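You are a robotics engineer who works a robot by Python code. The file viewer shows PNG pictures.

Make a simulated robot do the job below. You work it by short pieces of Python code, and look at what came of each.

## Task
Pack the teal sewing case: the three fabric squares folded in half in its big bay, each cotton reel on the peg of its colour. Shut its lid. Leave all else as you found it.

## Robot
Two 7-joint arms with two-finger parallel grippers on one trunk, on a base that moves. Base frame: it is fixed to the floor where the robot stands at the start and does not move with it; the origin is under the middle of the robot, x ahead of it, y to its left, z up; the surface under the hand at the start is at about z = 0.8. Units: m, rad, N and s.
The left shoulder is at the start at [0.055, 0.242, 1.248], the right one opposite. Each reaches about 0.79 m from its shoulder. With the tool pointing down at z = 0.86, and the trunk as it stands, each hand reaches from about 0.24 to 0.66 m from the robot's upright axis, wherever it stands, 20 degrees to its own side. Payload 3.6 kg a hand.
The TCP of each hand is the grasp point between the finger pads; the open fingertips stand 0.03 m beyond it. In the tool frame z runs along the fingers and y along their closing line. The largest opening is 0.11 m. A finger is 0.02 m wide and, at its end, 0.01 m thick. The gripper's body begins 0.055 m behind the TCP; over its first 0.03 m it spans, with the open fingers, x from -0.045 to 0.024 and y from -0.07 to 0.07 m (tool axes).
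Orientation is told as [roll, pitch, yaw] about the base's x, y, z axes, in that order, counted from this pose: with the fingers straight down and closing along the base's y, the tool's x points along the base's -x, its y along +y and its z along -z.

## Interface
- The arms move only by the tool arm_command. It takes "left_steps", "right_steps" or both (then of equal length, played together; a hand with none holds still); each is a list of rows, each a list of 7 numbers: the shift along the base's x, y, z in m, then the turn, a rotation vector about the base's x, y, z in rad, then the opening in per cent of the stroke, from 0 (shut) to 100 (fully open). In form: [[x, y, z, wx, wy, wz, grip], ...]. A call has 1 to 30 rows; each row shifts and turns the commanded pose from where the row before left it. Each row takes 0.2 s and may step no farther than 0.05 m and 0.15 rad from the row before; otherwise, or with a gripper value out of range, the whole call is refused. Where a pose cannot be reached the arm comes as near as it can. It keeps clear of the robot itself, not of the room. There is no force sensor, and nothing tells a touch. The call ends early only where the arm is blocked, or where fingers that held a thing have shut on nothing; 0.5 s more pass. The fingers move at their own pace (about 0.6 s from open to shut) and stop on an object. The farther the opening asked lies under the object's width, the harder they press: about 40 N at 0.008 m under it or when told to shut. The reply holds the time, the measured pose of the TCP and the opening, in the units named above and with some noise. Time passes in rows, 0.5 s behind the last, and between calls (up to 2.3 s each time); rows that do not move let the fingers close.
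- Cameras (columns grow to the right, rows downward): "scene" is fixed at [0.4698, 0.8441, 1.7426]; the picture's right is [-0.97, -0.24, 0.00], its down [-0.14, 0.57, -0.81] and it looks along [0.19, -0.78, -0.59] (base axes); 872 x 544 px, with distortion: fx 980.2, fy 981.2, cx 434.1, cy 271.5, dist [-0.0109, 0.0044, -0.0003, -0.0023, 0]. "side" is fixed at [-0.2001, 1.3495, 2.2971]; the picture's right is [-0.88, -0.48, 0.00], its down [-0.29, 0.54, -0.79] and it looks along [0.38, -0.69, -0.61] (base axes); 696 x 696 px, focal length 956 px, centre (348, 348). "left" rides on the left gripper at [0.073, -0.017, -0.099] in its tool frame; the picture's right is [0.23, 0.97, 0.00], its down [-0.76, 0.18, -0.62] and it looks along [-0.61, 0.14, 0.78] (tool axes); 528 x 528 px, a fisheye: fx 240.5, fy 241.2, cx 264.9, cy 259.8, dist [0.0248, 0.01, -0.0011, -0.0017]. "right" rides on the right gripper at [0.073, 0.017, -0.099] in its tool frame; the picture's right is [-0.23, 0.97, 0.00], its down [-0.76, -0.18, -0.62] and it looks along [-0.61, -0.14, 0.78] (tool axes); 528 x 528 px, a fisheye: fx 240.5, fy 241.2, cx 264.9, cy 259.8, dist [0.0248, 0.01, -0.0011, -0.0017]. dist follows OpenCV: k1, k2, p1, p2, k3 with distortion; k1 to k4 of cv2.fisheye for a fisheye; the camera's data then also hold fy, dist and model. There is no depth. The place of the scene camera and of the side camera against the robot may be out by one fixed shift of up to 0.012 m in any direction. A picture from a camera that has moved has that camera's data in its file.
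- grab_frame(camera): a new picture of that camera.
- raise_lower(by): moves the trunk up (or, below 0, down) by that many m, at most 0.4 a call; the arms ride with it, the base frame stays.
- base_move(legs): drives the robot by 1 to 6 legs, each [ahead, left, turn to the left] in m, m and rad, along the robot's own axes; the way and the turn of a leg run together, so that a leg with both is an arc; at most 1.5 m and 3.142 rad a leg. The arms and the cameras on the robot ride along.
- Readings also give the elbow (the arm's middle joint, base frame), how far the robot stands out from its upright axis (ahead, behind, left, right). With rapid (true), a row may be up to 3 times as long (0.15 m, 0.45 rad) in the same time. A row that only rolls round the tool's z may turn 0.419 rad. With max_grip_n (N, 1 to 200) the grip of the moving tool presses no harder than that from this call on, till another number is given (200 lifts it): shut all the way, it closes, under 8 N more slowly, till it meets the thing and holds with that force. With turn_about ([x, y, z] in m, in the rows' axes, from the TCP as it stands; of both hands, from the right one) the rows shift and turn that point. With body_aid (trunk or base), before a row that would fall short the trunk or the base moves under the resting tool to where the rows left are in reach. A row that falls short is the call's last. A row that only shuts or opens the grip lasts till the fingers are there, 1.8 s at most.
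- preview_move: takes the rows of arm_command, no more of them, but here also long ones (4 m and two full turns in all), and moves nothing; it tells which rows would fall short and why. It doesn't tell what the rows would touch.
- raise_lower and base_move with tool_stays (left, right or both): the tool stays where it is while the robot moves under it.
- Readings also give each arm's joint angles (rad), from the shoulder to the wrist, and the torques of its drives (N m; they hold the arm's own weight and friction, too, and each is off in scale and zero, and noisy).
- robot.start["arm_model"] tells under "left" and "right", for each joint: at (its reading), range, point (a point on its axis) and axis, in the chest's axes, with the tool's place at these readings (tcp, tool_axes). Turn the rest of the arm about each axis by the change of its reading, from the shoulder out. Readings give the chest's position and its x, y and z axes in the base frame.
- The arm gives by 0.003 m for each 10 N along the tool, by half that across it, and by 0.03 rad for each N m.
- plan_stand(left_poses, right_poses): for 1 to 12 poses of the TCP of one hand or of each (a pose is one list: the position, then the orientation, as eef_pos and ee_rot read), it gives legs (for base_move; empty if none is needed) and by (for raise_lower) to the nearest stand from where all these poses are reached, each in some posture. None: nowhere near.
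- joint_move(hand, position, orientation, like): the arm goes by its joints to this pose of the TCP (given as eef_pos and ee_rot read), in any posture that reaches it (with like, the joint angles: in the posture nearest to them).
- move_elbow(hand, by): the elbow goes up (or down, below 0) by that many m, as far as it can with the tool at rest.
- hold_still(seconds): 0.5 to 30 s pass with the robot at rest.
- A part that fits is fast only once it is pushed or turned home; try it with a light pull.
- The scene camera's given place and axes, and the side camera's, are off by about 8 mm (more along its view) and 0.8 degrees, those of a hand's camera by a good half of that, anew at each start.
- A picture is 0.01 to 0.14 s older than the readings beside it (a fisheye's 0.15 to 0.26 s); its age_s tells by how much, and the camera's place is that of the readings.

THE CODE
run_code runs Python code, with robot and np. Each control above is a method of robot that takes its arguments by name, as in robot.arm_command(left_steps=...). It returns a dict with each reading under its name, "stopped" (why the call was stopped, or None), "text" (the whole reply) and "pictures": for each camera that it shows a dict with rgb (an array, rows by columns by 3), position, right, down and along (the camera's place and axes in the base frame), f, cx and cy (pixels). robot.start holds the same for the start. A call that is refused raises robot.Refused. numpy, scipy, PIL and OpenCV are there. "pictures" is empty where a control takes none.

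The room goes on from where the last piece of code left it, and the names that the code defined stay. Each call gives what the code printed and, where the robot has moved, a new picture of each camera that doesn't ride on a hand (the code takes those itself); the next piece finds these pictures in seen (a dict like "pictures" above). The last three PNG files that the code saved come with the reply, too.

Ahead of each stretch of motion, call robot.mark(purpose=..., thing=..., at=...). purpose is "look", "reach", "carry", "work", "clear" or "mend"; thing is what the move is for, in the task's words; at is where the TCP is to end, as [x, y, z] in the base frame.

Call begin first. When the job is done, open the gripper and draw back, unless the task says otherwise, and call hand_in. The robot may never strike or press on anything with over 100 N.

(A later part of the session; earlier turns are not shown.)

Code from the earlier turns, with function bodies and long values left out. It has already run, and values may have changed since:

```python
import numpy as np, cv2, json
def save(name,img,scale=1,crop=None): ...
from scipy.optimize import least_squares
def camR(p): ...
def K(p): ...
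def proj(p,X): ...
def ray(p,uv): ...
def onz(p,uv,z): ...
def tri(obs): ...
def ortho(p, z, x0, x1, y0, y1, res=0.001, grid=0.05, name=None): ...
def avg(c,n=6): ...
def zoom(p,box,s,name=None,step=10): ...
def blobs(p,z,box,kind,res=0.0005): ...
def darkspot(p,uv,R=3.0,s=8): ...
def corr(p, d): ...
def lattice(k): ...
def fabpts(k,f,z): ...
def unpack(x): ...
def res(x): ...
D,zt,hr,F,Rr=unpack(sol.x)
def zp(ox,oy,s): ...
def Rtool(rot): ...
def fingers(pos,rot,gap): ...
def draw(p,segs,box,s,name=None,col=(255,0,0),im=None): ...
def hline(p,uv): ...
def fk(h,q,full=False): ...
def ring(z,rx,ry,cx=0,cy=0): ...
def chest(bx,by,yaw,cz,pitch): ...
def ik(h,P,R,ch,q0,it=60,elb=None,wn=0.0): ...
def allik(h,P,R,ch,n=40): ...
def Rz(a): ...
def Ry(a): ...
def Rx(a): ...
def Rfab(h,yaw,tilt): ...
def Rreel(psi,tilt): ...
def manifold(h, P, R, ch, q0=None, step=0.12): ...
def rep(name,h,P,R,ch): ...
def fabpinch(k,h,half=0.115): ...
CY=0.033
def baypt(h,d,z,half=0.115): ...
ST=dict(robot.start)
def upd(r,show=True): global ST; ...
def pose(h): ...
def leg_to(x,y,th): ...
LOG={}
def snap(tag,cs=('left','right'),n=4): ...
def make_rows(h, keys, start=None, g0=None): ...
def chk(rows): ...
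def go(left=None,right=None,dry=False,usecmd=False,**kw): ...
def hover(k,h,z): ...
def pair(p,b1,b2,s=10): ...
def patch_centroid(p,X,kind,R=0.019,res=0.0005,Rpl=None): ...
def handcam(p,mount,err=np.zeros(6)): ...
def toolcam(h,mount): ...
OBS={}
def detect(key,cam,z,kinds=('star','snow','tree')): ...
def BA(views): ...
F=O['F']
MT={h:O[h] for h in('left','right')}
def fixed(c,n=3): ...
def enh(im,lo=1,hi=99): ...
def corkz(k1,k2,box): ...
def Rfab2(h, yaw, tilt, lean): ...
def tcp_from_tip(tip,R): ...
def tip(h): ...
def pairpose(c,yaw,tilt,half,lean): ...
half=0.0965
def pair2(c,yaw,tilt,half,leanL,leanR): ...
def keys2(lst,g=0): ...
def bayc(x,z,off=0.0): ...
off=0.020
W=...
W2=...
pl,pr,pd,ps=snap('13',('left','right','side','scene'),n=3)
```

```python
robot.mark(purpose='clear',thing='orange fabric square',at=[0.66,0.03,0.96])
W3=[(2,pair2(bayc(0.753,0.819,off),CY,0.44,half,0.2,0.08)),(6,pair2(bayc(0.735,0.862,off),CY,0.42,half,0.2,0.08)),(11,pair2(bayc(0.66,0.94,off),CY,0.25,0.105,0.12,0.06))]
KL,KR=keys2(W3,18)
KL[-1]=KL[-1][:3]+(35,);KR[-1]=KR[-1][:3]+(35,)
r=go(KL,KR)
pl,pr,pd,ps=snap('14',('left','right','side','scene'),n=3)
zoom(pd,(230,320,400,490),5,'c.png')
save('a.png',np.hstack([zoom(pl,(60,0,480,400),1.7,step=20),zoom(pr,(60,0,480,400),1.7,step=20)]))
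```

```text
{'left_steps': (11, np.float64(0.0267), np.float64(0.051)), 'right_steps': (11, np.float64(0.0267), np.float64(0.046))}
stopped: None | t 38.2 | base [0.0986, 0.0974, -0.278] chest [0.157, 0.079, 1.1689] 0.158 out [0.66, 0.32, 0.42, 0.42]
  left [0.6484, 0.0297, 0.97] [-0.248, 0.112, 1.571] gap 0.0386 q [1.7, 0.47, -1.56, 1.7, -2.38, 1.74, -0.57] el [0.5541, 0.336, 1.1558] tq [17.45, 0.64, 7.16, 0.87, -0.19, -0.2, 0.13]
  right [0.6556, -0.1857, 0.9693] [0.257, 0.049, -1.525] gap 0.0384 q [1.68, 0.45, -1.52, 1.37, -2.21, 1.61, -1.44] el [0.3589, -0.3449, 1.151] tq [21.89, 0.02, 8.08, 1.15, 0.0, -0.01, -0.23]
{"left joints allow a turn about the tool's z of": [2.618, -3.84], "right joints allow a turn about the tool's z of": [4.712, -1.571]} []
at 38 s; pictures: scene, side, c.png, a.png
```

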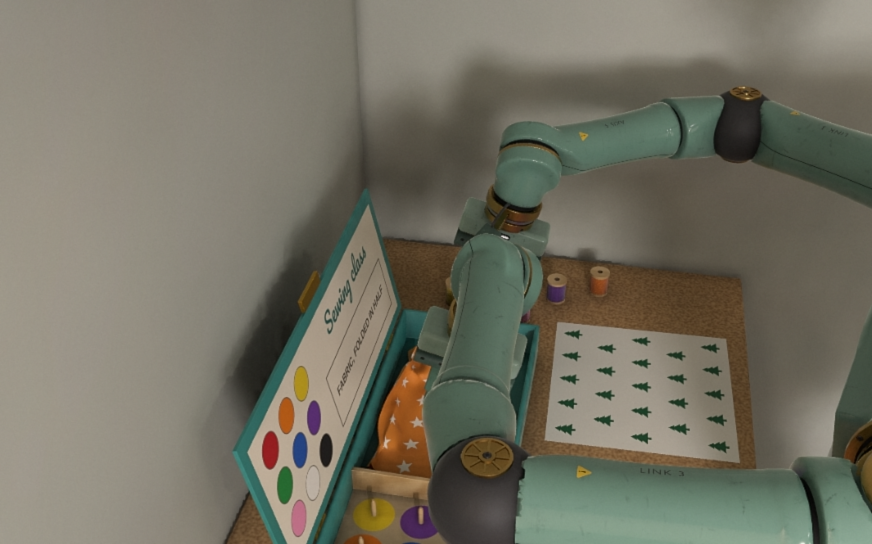

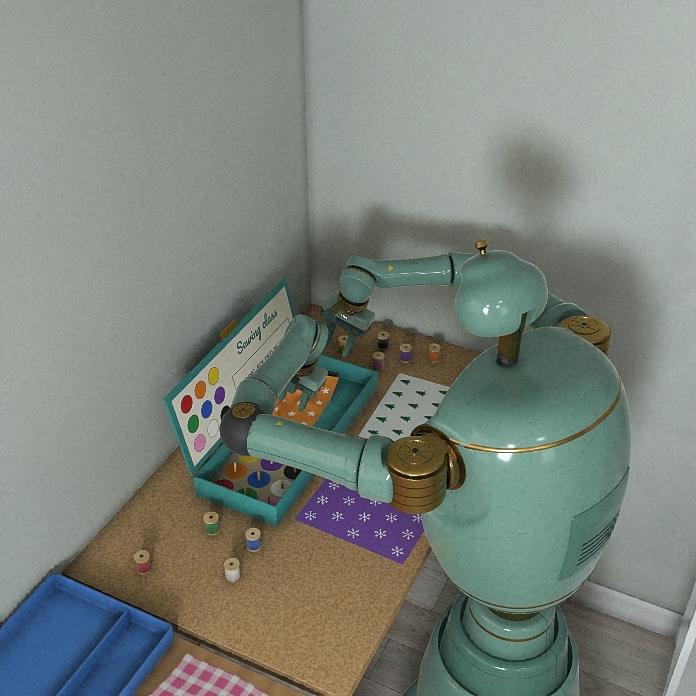

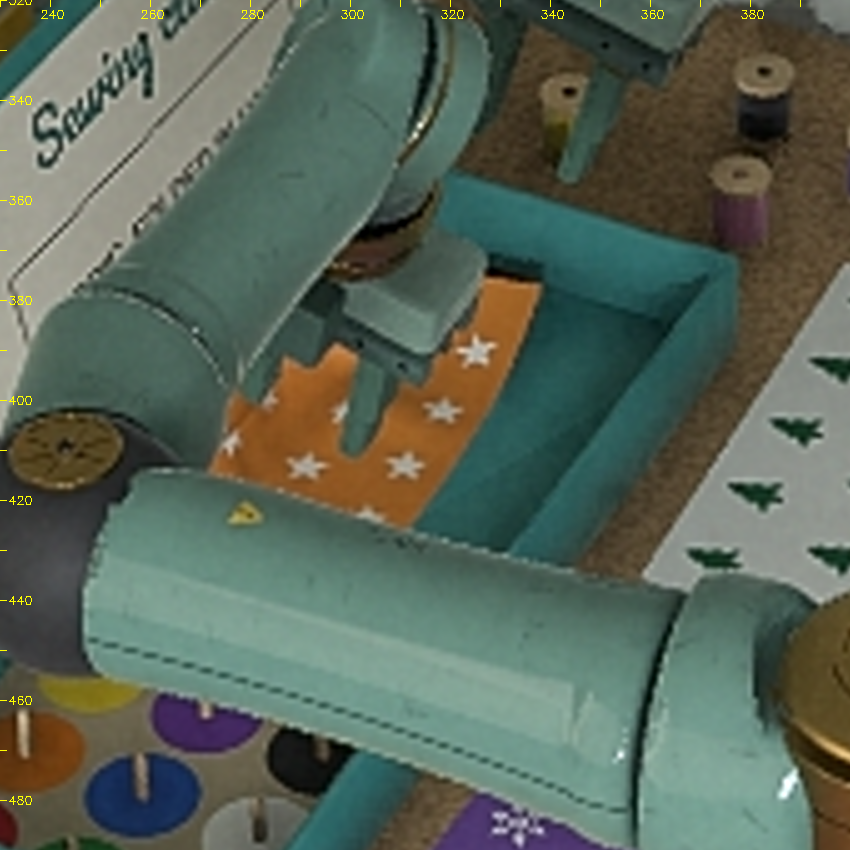

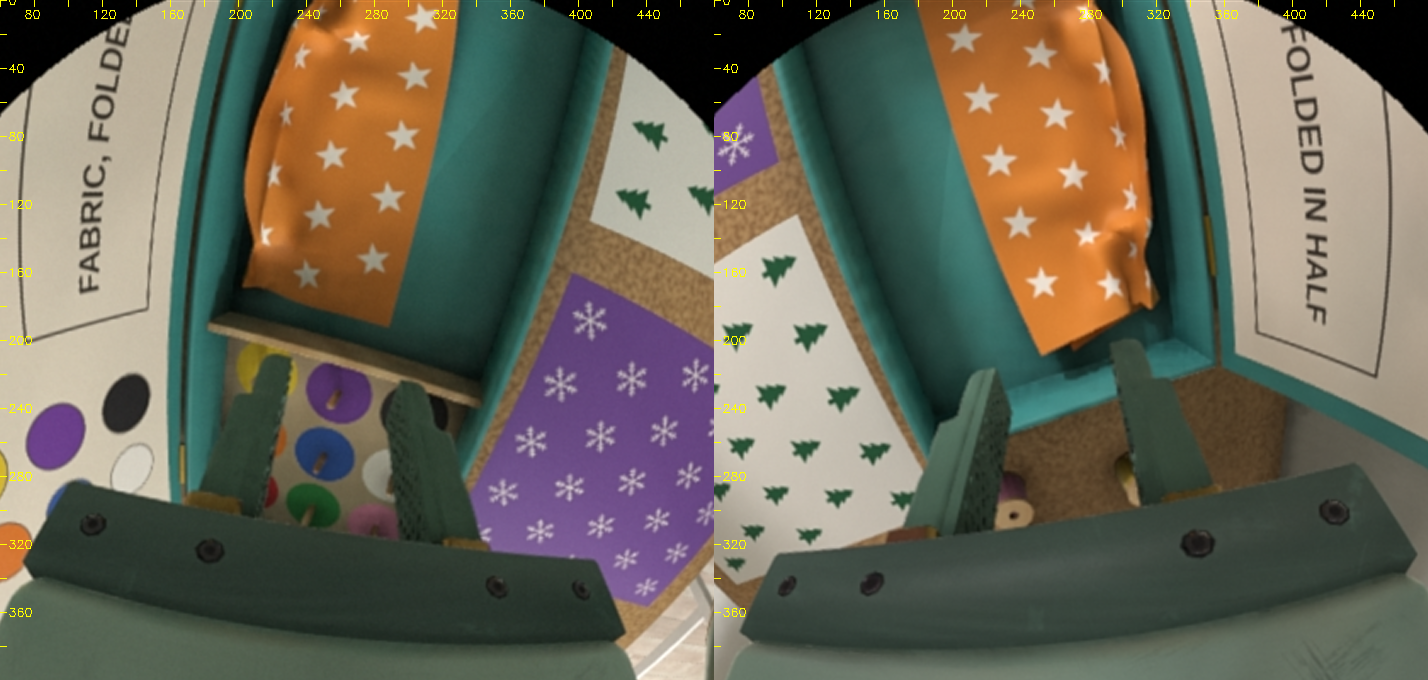

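```python
pl,pr,pd,ps=snap('14',('left','right','side','scene'),n=6)
cl=handcam(pl,MT['left']);cr=handcam(pr,MT['right'])
save('a.png',np.hstack([ortho(cl,0.804,0.57,0.82,-0.15,0.09,res=0.00035,grid=0.025),ortho(cr,0.804,0.57,0.82,-0.28,-0.04,res=0.00035,grid=0.025)]))
def gam(im,g=0.7): return (255*(im/255.)**g).astype(np.uint8)
save('b.png',gam(np.hstack([zoom(pl,(190,0,340,210),4.6),zoom(pr,(180,0,330,210),4.6)])))
save('c.png',gam(zoom(ps,(350,330,470,490),6)))
```

```text
at 38 s; pictures: a.png, b.png, c.png
```

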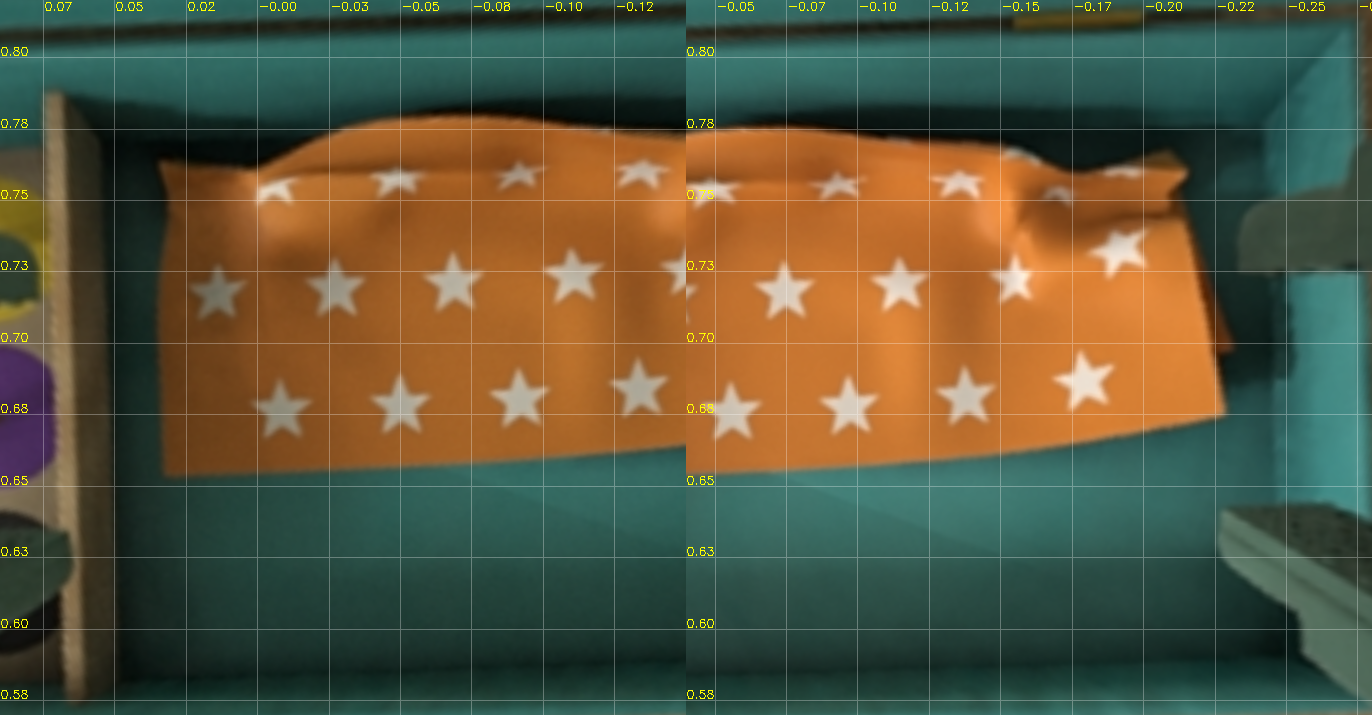

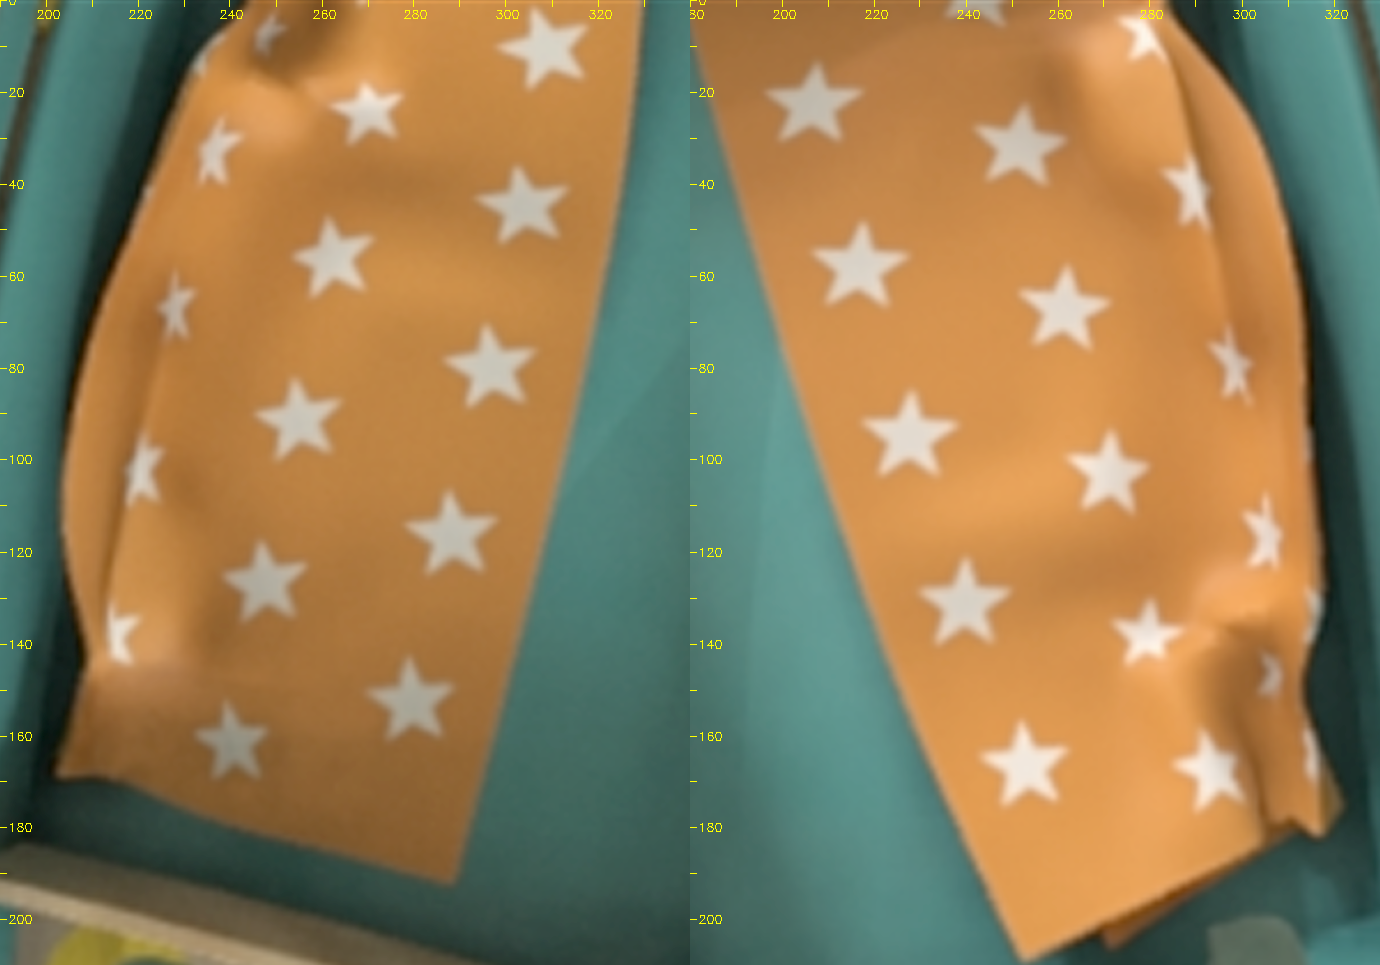

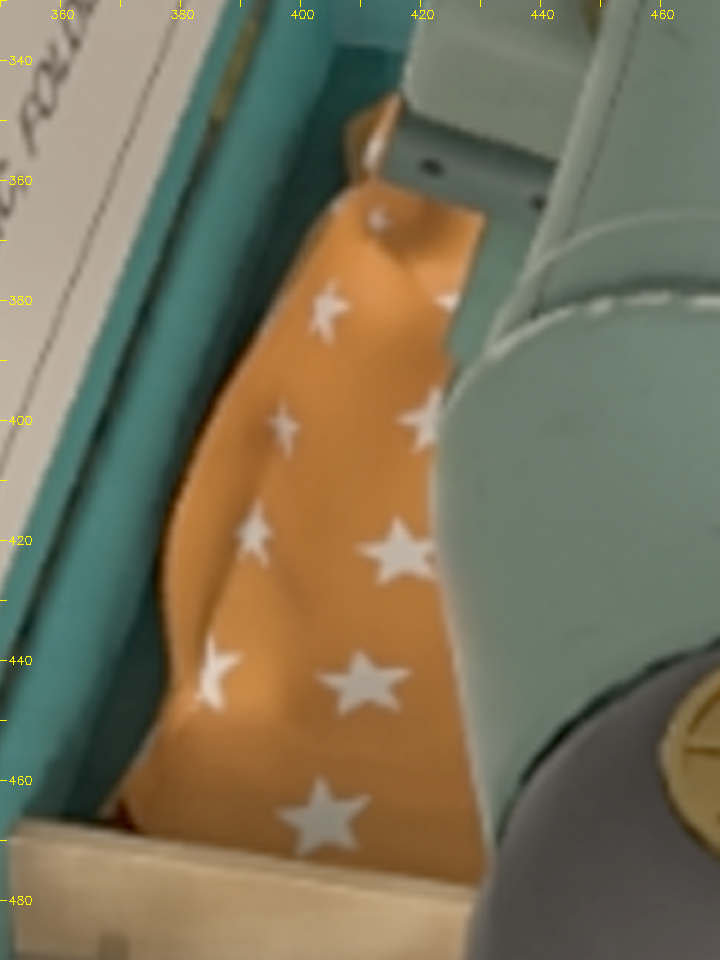

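```python
cs=corr(ps,D['scene']);cd=corr(pd,D['side'])
Lz=zp(190,0,4.6);Rz_=lambda x,y: np.array([180+(x-690)/4.6,y/4.6]);Sz=zp(350,330,6)
for n,o in {'r4#5':[(cl,Lz(118,636)),(cs,Sz(214,672)),(cr,Rz_(1145,35))],'r4#4':[(cl,Lz(143,470)),(cs,Sz(254,535)),(cr,Rz_(1192,192))],
 'r4#3':[(cl,Lz(175,307)),(cs,Sz(285,428)),(cr,Rz_(1231,364))],'r4#2':[(cl,Lz(215,153)),(cs,Sz(327,309)),(cr,Rz_(1266,535))],'r4#1':[(cl,Lz(265,35)),(cs,Sz(378,220)),(cr,Rz_(1270,677))],
 'r5#6':[(cl,Lz(231,742)),(cs,Sz(324,820))],'r5#5':[(cl,Lz(263,581)),(cs,Sz(361,685))],'r5#4':[(cl,Lz(297,419)),(cs,Sz(399,553)),(cr,Rz_(1021,147))],'r5#3':[(cl,Lz(333,259)),(cr,Rz_(1064,310))],'r5#2':[(cl,Lz(368,112)),(cr,Rz_(1109,473))],
 'r6#3':[(cl,Lz(490,370)),(cr,Rz_(863,268))],'r6#2':[(cl,Lz(521,208)),(cr,Rz_(911,435))],'r6#1':[(cl,Lz(545,48)),(cr,Rz_(965,603))]}.items(): print(n,tri(o))
```

```text
r4#5 (array([ 0.7478, -0.0104,  0.818 ]), [[0.6, -2.5], [1.4, 1.5], [2.1, -2.4]])
r4#4 (array([ 0.7502, -0.0511,  0.8191]), [[0.6, -2.3], [1.4, 1.6], [2.3, -2.1]])
r4#3 (array([ 0.7546, -0.0922,  0.8125]), [[1.0, -1.6], [1.4, 1.4], [2.8, -1.6]])
r4#2 (array([ 0.7563, -0.1339,  0.8111]), [[0.8, -1.9], [1.3, 1.5], [2.3, -1.5]])
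r4#1 (array([ 0.7533, -0.169 ,  0.8088]), [[1.4, -1.7], [1.2, 1.5], [2.7, -1.5]])
r5#6 (array([0.7181, 0.0133, 0.8068]), [[-1.0, -0.2], [0.8, 0.3]])
r5#5 (array([ 0.7206, -0.0278,  0.805 ]), [[-1.3, -0.3], [1.0, 0.4]])
r5#4 (array([ 0.7132, -0.052 ,  0.8307]), [[-3.3, 12.9], [4.5, -3.7], [6.4, 8.3]])
r5#3 (array([ 0.6976, -0.0888,  0.8828]), [[1.9, 0.3], [1.9, -0.5]])
r5#2 (array([ 0.699 , -0.117 ,  0.8836]), [[1.7, 0.3], [1.7, -0.4]])
r6#3 (array([ 0.6679, -0.0757,  0.8811]), [[1.0, 0.2], [1.0, -0.3]])
r6#2 (array([ 0.6695, -0.1046,  0.8839]), [[2.0, 0.4], [2.0, -0.6]])
r6#1 (array([ 0.6717, -0.1327,  0.8898]), [[3.0, 0.6], [3.0, -1.0]])
at 38 s; pictures: none, as the robot has not moved
```

```python
def fabpair(k,z,half=0.113,dx=0):
    f=F[k];return pairpose([f[0]+dx,f[1],z],f[2],0,half,0.0)
W=[(7,pair2([0.52,0.0,0.915],0.01,0.06,0.113,0.02,0.02)),(13,fabpair('snow',0.84))]
KL,KR=keys2(W,73)
robot.mark(purpose='reach',thing='purple fabric square',at=fabpair('snow',0.80)['left'][0].tolist())
r=go(KL,KR)
def locate(tag,h,k,z=0.7962):
    p=LOG[tag,h];c=handcam(p,MT[h]);detect((tag,h),c,z,(k,));ob=OBS[tag,h];FP=fabpts(k,F[k],z)
    s=least_squares(lambda e:np.r_[((proj(handcam(p,MT[h],e),[FP[i] for k_,i,u in ob])-[u for k_,i,u in ob])/0.3).ravel(),e[:3]/0.004,e[3:]/0.01],np.zeros(6),x_scale=0.01,loss='soft_l1')
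    print(h,len(ob),s.x,round(np.abs(s.fun).max(),1));return s.x
pl,pr=snap('15',n=3)
E15={h:locate('15',h,'snow') for h in('left','right')}
save('a.png',np.hstack([zoom(pl,(60,0,480,400),1.7,step=20),zoom(pr,(60,0,480,400),1.7,step=20)]))
```

```text
{'left_steps': (13, np.float64(0.0288), np.float64(0.037)), 'right_steps': (13, np.float64(0.0293), np.float64(0.035))}
stopped: None | t 41.1 | base [0.0986, 0.0973, -0.278] chest [0.1567, 0.0792, 1.1691] 0.158 out [0.44, 0.32, 0.54, 0.38]
  left [0.4274, 0.1903, 0.8692] [-0.005, 0.002, 1.574] gap 0.0806 q [1.42, 0.9, -1.74, 2.51, -2.59, 1.8, -0.2] el [0.501, 0.4679, 1.0951] tq [10.13, 1.28, 4.48, 2.61, -0.03, -0.18, 0.05]
  right [0.4273, -0.0347, 0.8697] [-0.002, 0.002, -1.571] gap 0.0804 q [1.49, 0.35, -1.69, 2.06, -2.44, 1.81, -0.68] el [0.3671, -0.317, 1.0889] tq [15.12, 0.6, 7.65, 2.47, 0.09, 0.0, -0.18]
{"left joints allow a turn about the tool's z of": [3.316, -3.491], "right joints allow a turn about the tool's z of": [4.014, -2.618]} []
left 14 [ 0.002  -0.0039  0.0003  0.0124 -0.0024 -0.0024] 3.0
right 13 [0.0026 0.0001 0.0032 0.0036 0.0006 0.0018] 4.5
at 41 s; pictures: scene, side, a.png
```

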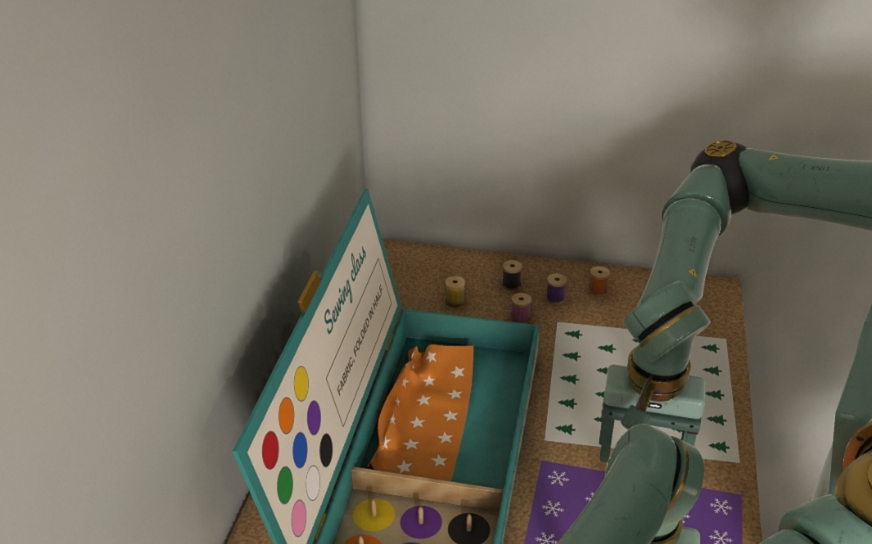

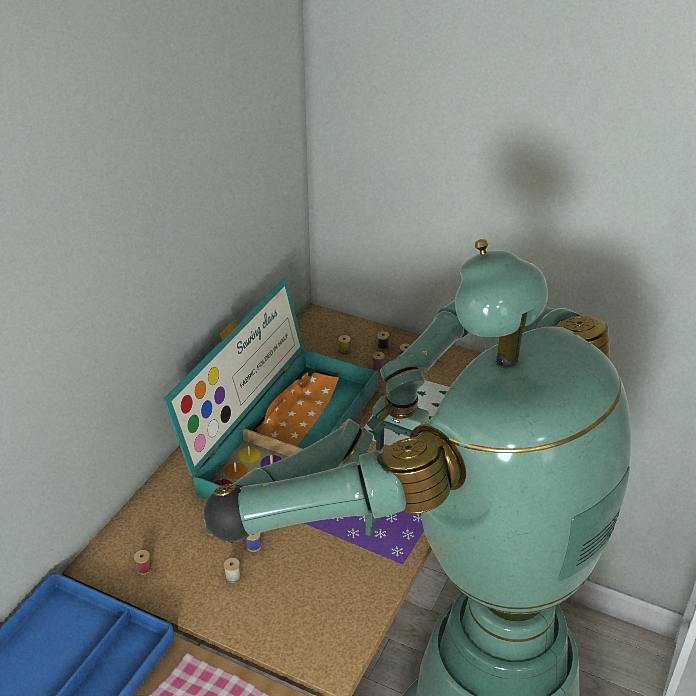

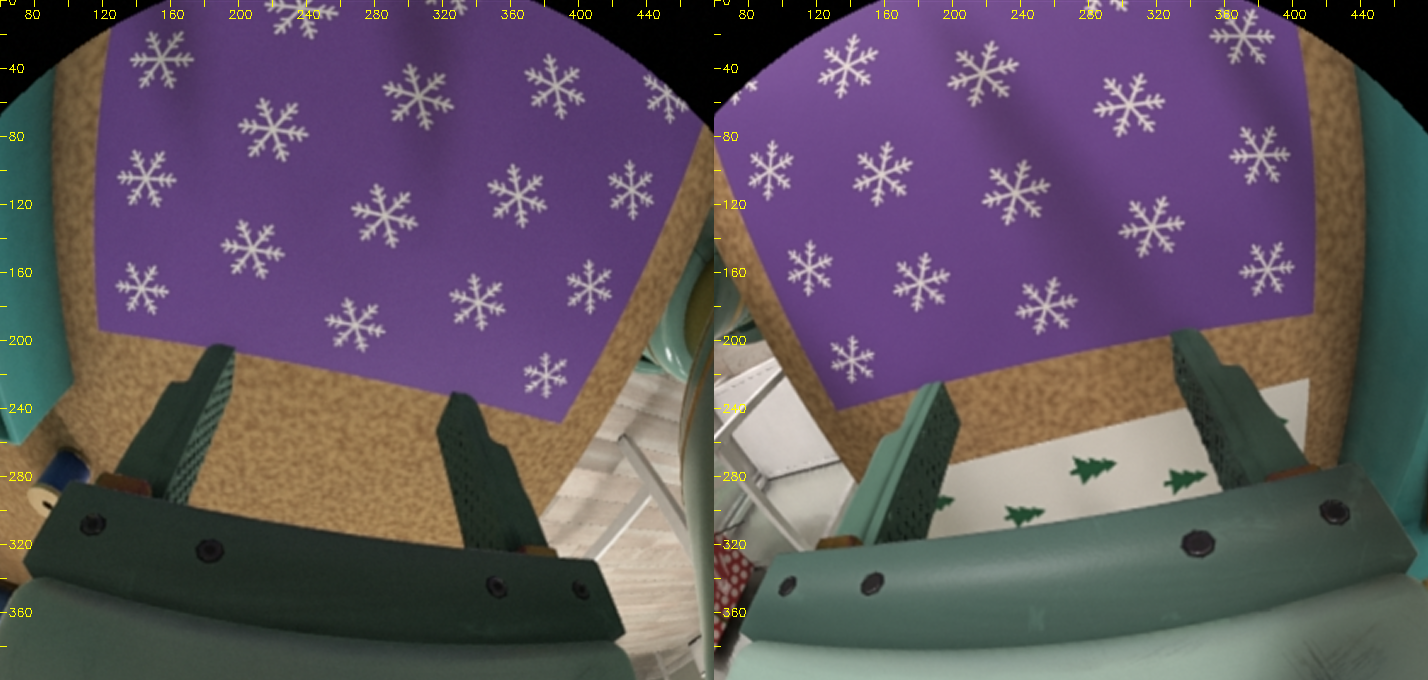

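```python
T=fabpair('snow',0.8012-0.0025)
K_={h:[(5,T[h][0]-E15[h][:3],T[h][1],73),(6,T[h][0]-E15[h][:3],T[h][1],73),(8,T[h][0]-E15[h][:3],T[h][1],46)] for h in T}
robot.mark(purpose='work',thing='purple fabric square',at=T['left'][0].tolist())
r=go(K_['left'],K_['right'],max_grip_n=200)
pl,pr,pd,ps=snap('16',('left','right','side','scene'),n=3)
save('a.png',np.hstack([zoom(pl,(60,0,480,400),1.7,step=20),zoom(pr,(60,0,480,400),1.7,step=20)]))
```

```text
{'left_steps': (8, np.float64(0.0112), np.float64(0.002)), 'right_steps': (8, np.float64(0.012), np.float64(0.001))}
stopped: stopped in row 7 (right hand): the held thing left the tool; the commanded pose is now the measured one | t 44.0 | base [0.0986, 0.0974, -0.278] chest [0.1564, 0.0791, 1.1688] 0.158 out [0.43, 0.32, 0.54, 0.38]
  left [0.4249, 0.1942, 0.8322] [-0.003, 0.007, 1.567] gap 0.0647 q [1.34, 0.91, -1.8, 2.46, -2.68, 1.72, -0.2] el [0.4931, 0.4711, 1.077] tq [8.96, 2.04, 4.25, 3.01, 0.02, -0.2, 0.01]
  right [0.4245, -0.0351, 0.8304] [0.0, -0.002, -1.571] gap 0.0647 q [1.42, 0.34, -1.75, 2.02, -2.5, 1.74, -0.66] el [0.361, -0.3139, 1.0669] tq [14.05, 0.42, 6.53, 2.83, -0.03, 0.0, -0.21]
{"left joints allow a turn about the tool's z of": [3.316, -3.491], "right joints allow a turn about the tool's z of": [4.014, -2.793], 'stopped in row 7 (right hand)': 'the held thing left the tool; the commanded pose is now the measured one'} ['stopped in row 7 (right hand): the held thing left the tool; the commanded pose is now the measured one']
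at 44 s; pictures: scene, side, a.png
```

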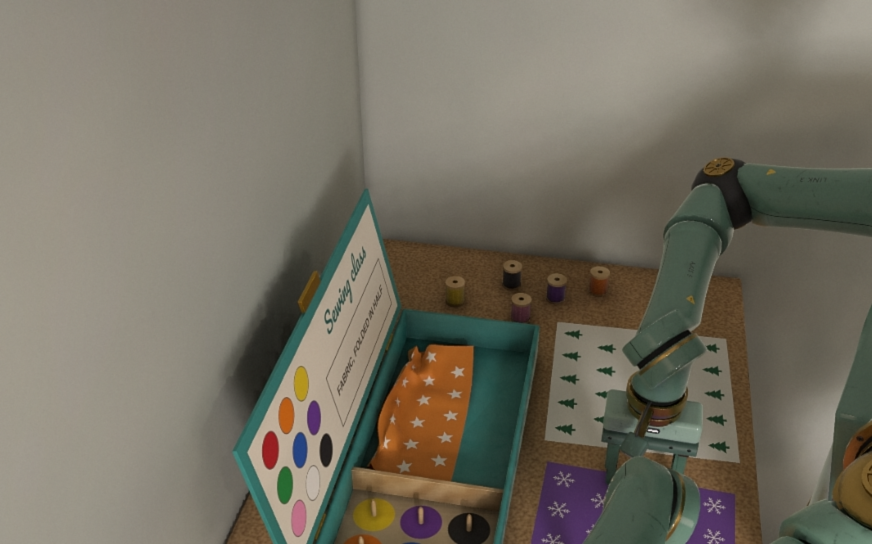

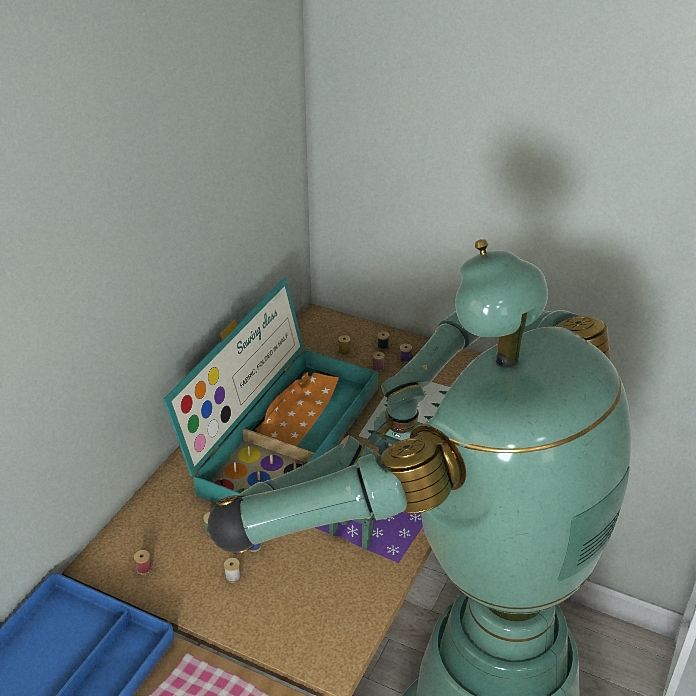

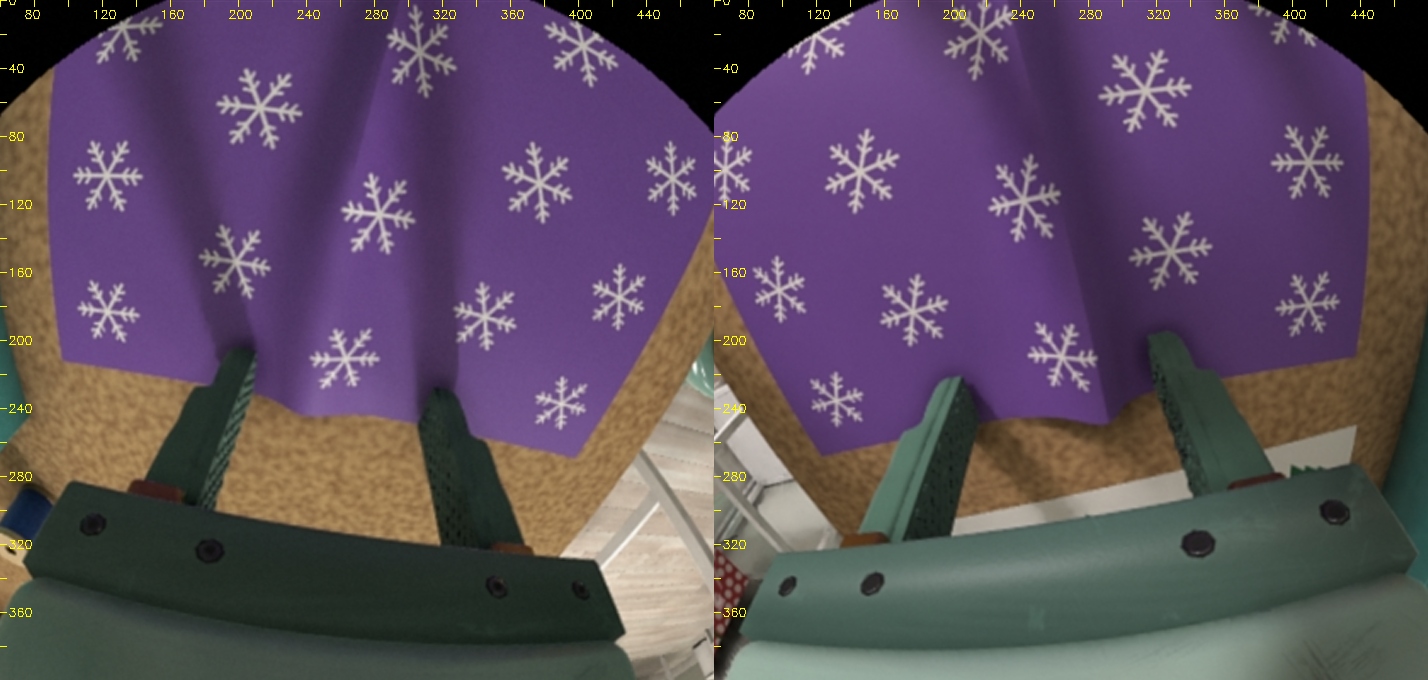

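```python
GR={'left':59,'right':59}
pl,pr=snap('16',n=6)
cl=handcam(pl,MT['left'],E15['left']);cr=handcam(pr,MT['right'],E15['right'])
save('a.png',gam(np.hstack([ortho(cl,0.7962,0.29,0.57,0.05,0.25,res=0.0003,grid=0.02),ortho(cr,0.7962,0.29,0.57,-0.09,0.11,res=0.0003,grid=0.02)])))
save('b.png',gam(np.vstack([zoom(pl,(170,170,360,280),6.5),zoom(pr,(170,170,360,280),6.5)])))
```

```text
at 44 s; pictures: a.png, b.png
```

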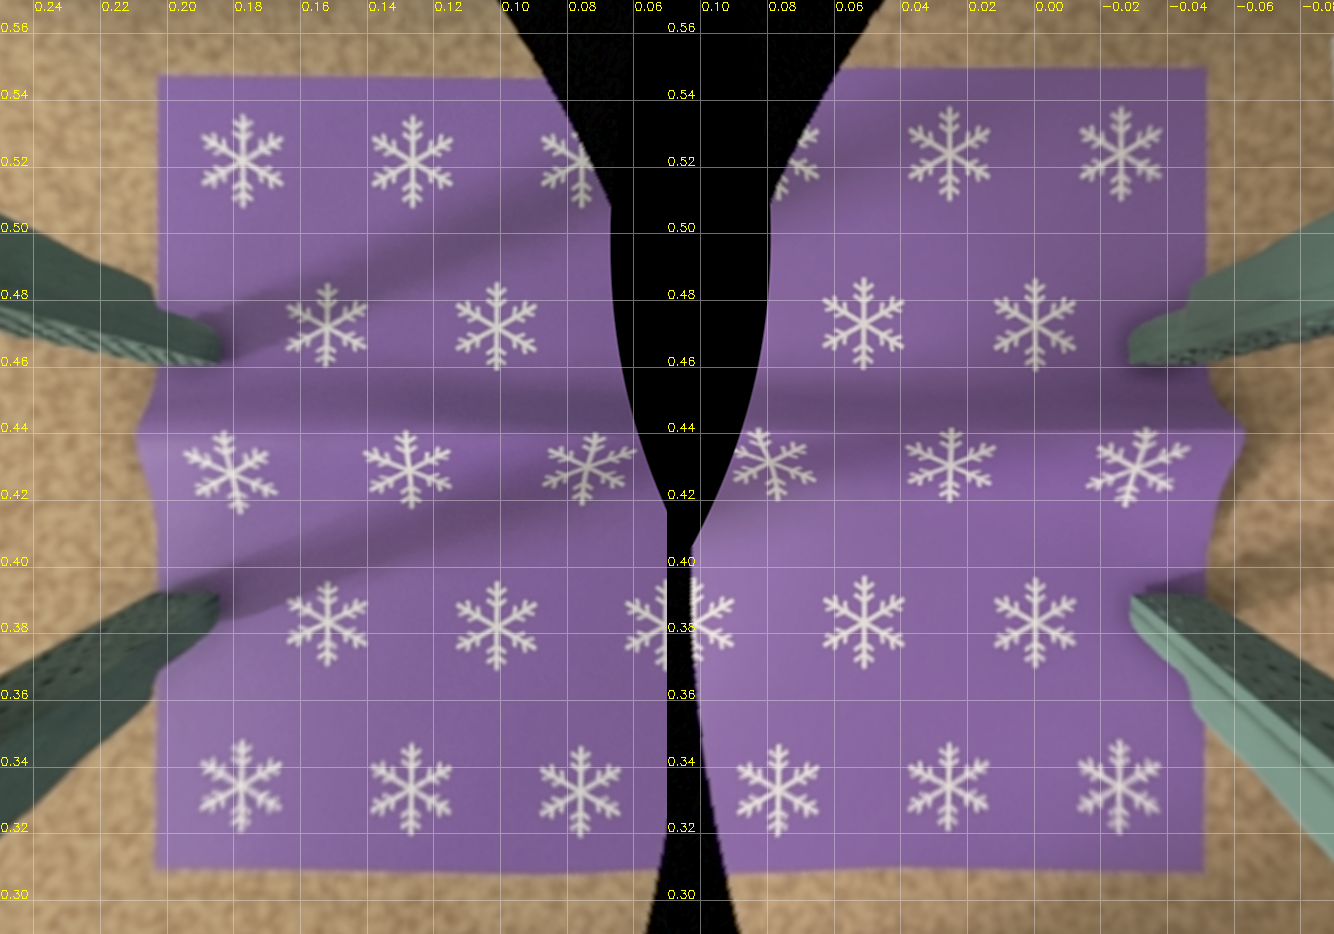

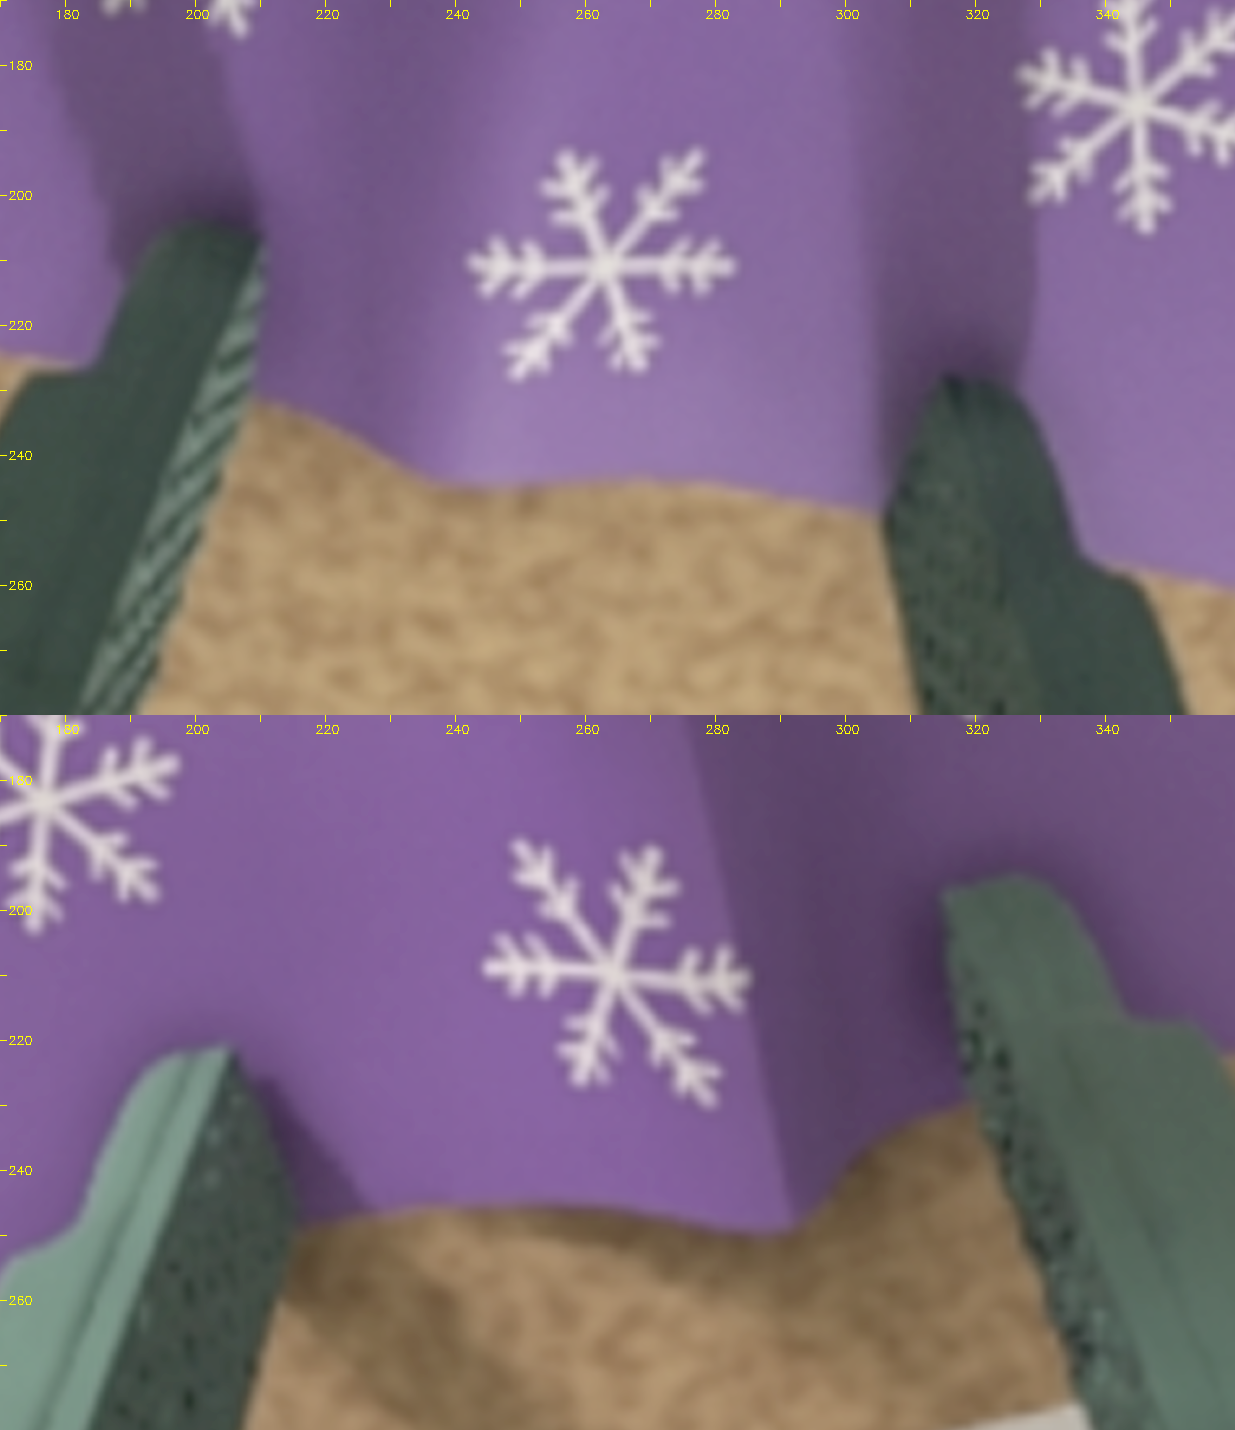

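```python
rows=[[0,0,-0.002,0,0,0,56],[0,0,0,0,0,0,48],[0,0,0,0,0,0,41],[0,0,0,0,0,0,41],[0.002,0,0.006,0,0,0,41],[0.011,0,0.001,0,0,0,41]]
r=upd(robot.arm_command(left_steps=rows,right_steps=rows));GR={'left':41,'right':41}
pl,pr=snap('17',n=3)
cl=handcam(pl,MT['left'],E15['left']);cr=handcam(pr,MT['right'],E15['right'])
save('a.png',gam(np.hstack([ortho(cl,0.7962,0.29,0.57,0.05,0.25,res=0.0003,grid=0.02),ortho(cr,0.7962,0.29,0.57,-0.09,0.11,res=0.0003,grid=0.02)])))
save('b.png',gam(np.vstack([zoom(pl,(170,170,360,290),6),zoom(pr,(170,170,360,290),6)])))
```

```text
stopped: None | t 46.8 | base [0.0986, 0.0973, -0.278] chest [0.1567, 0.0792, 1.169] 0.158 out [0.44, 0.32, 0.54, 0.37]
  left [0.4386, 0.1948, 0.836] [-0.002, 0.007, 1.569] gap 0.0437 q [1.35, 0.92, -1.78, 2.43, -2.64, 1.71, -0.24] el [0.493, 0.475, 1.082] tq [9.48, 1.45, 4.39, 3.22, -0.11, -0.15, 0.08]
  right [0.4379, -0.0352, 0.8351] [-0.002, -0.002, -1.571] gap 0.0462 q [1.44, 0.33, -1.74, 1.98, -2.47, 1.74, -0.7] el [0.3638, -0.311, 1.0722] tq [15.54, -0.08, 7.37, 2.66, 0.0, 0.08, -0.17]
at 47 s; pictures: scene, side, a.png, b.png
```

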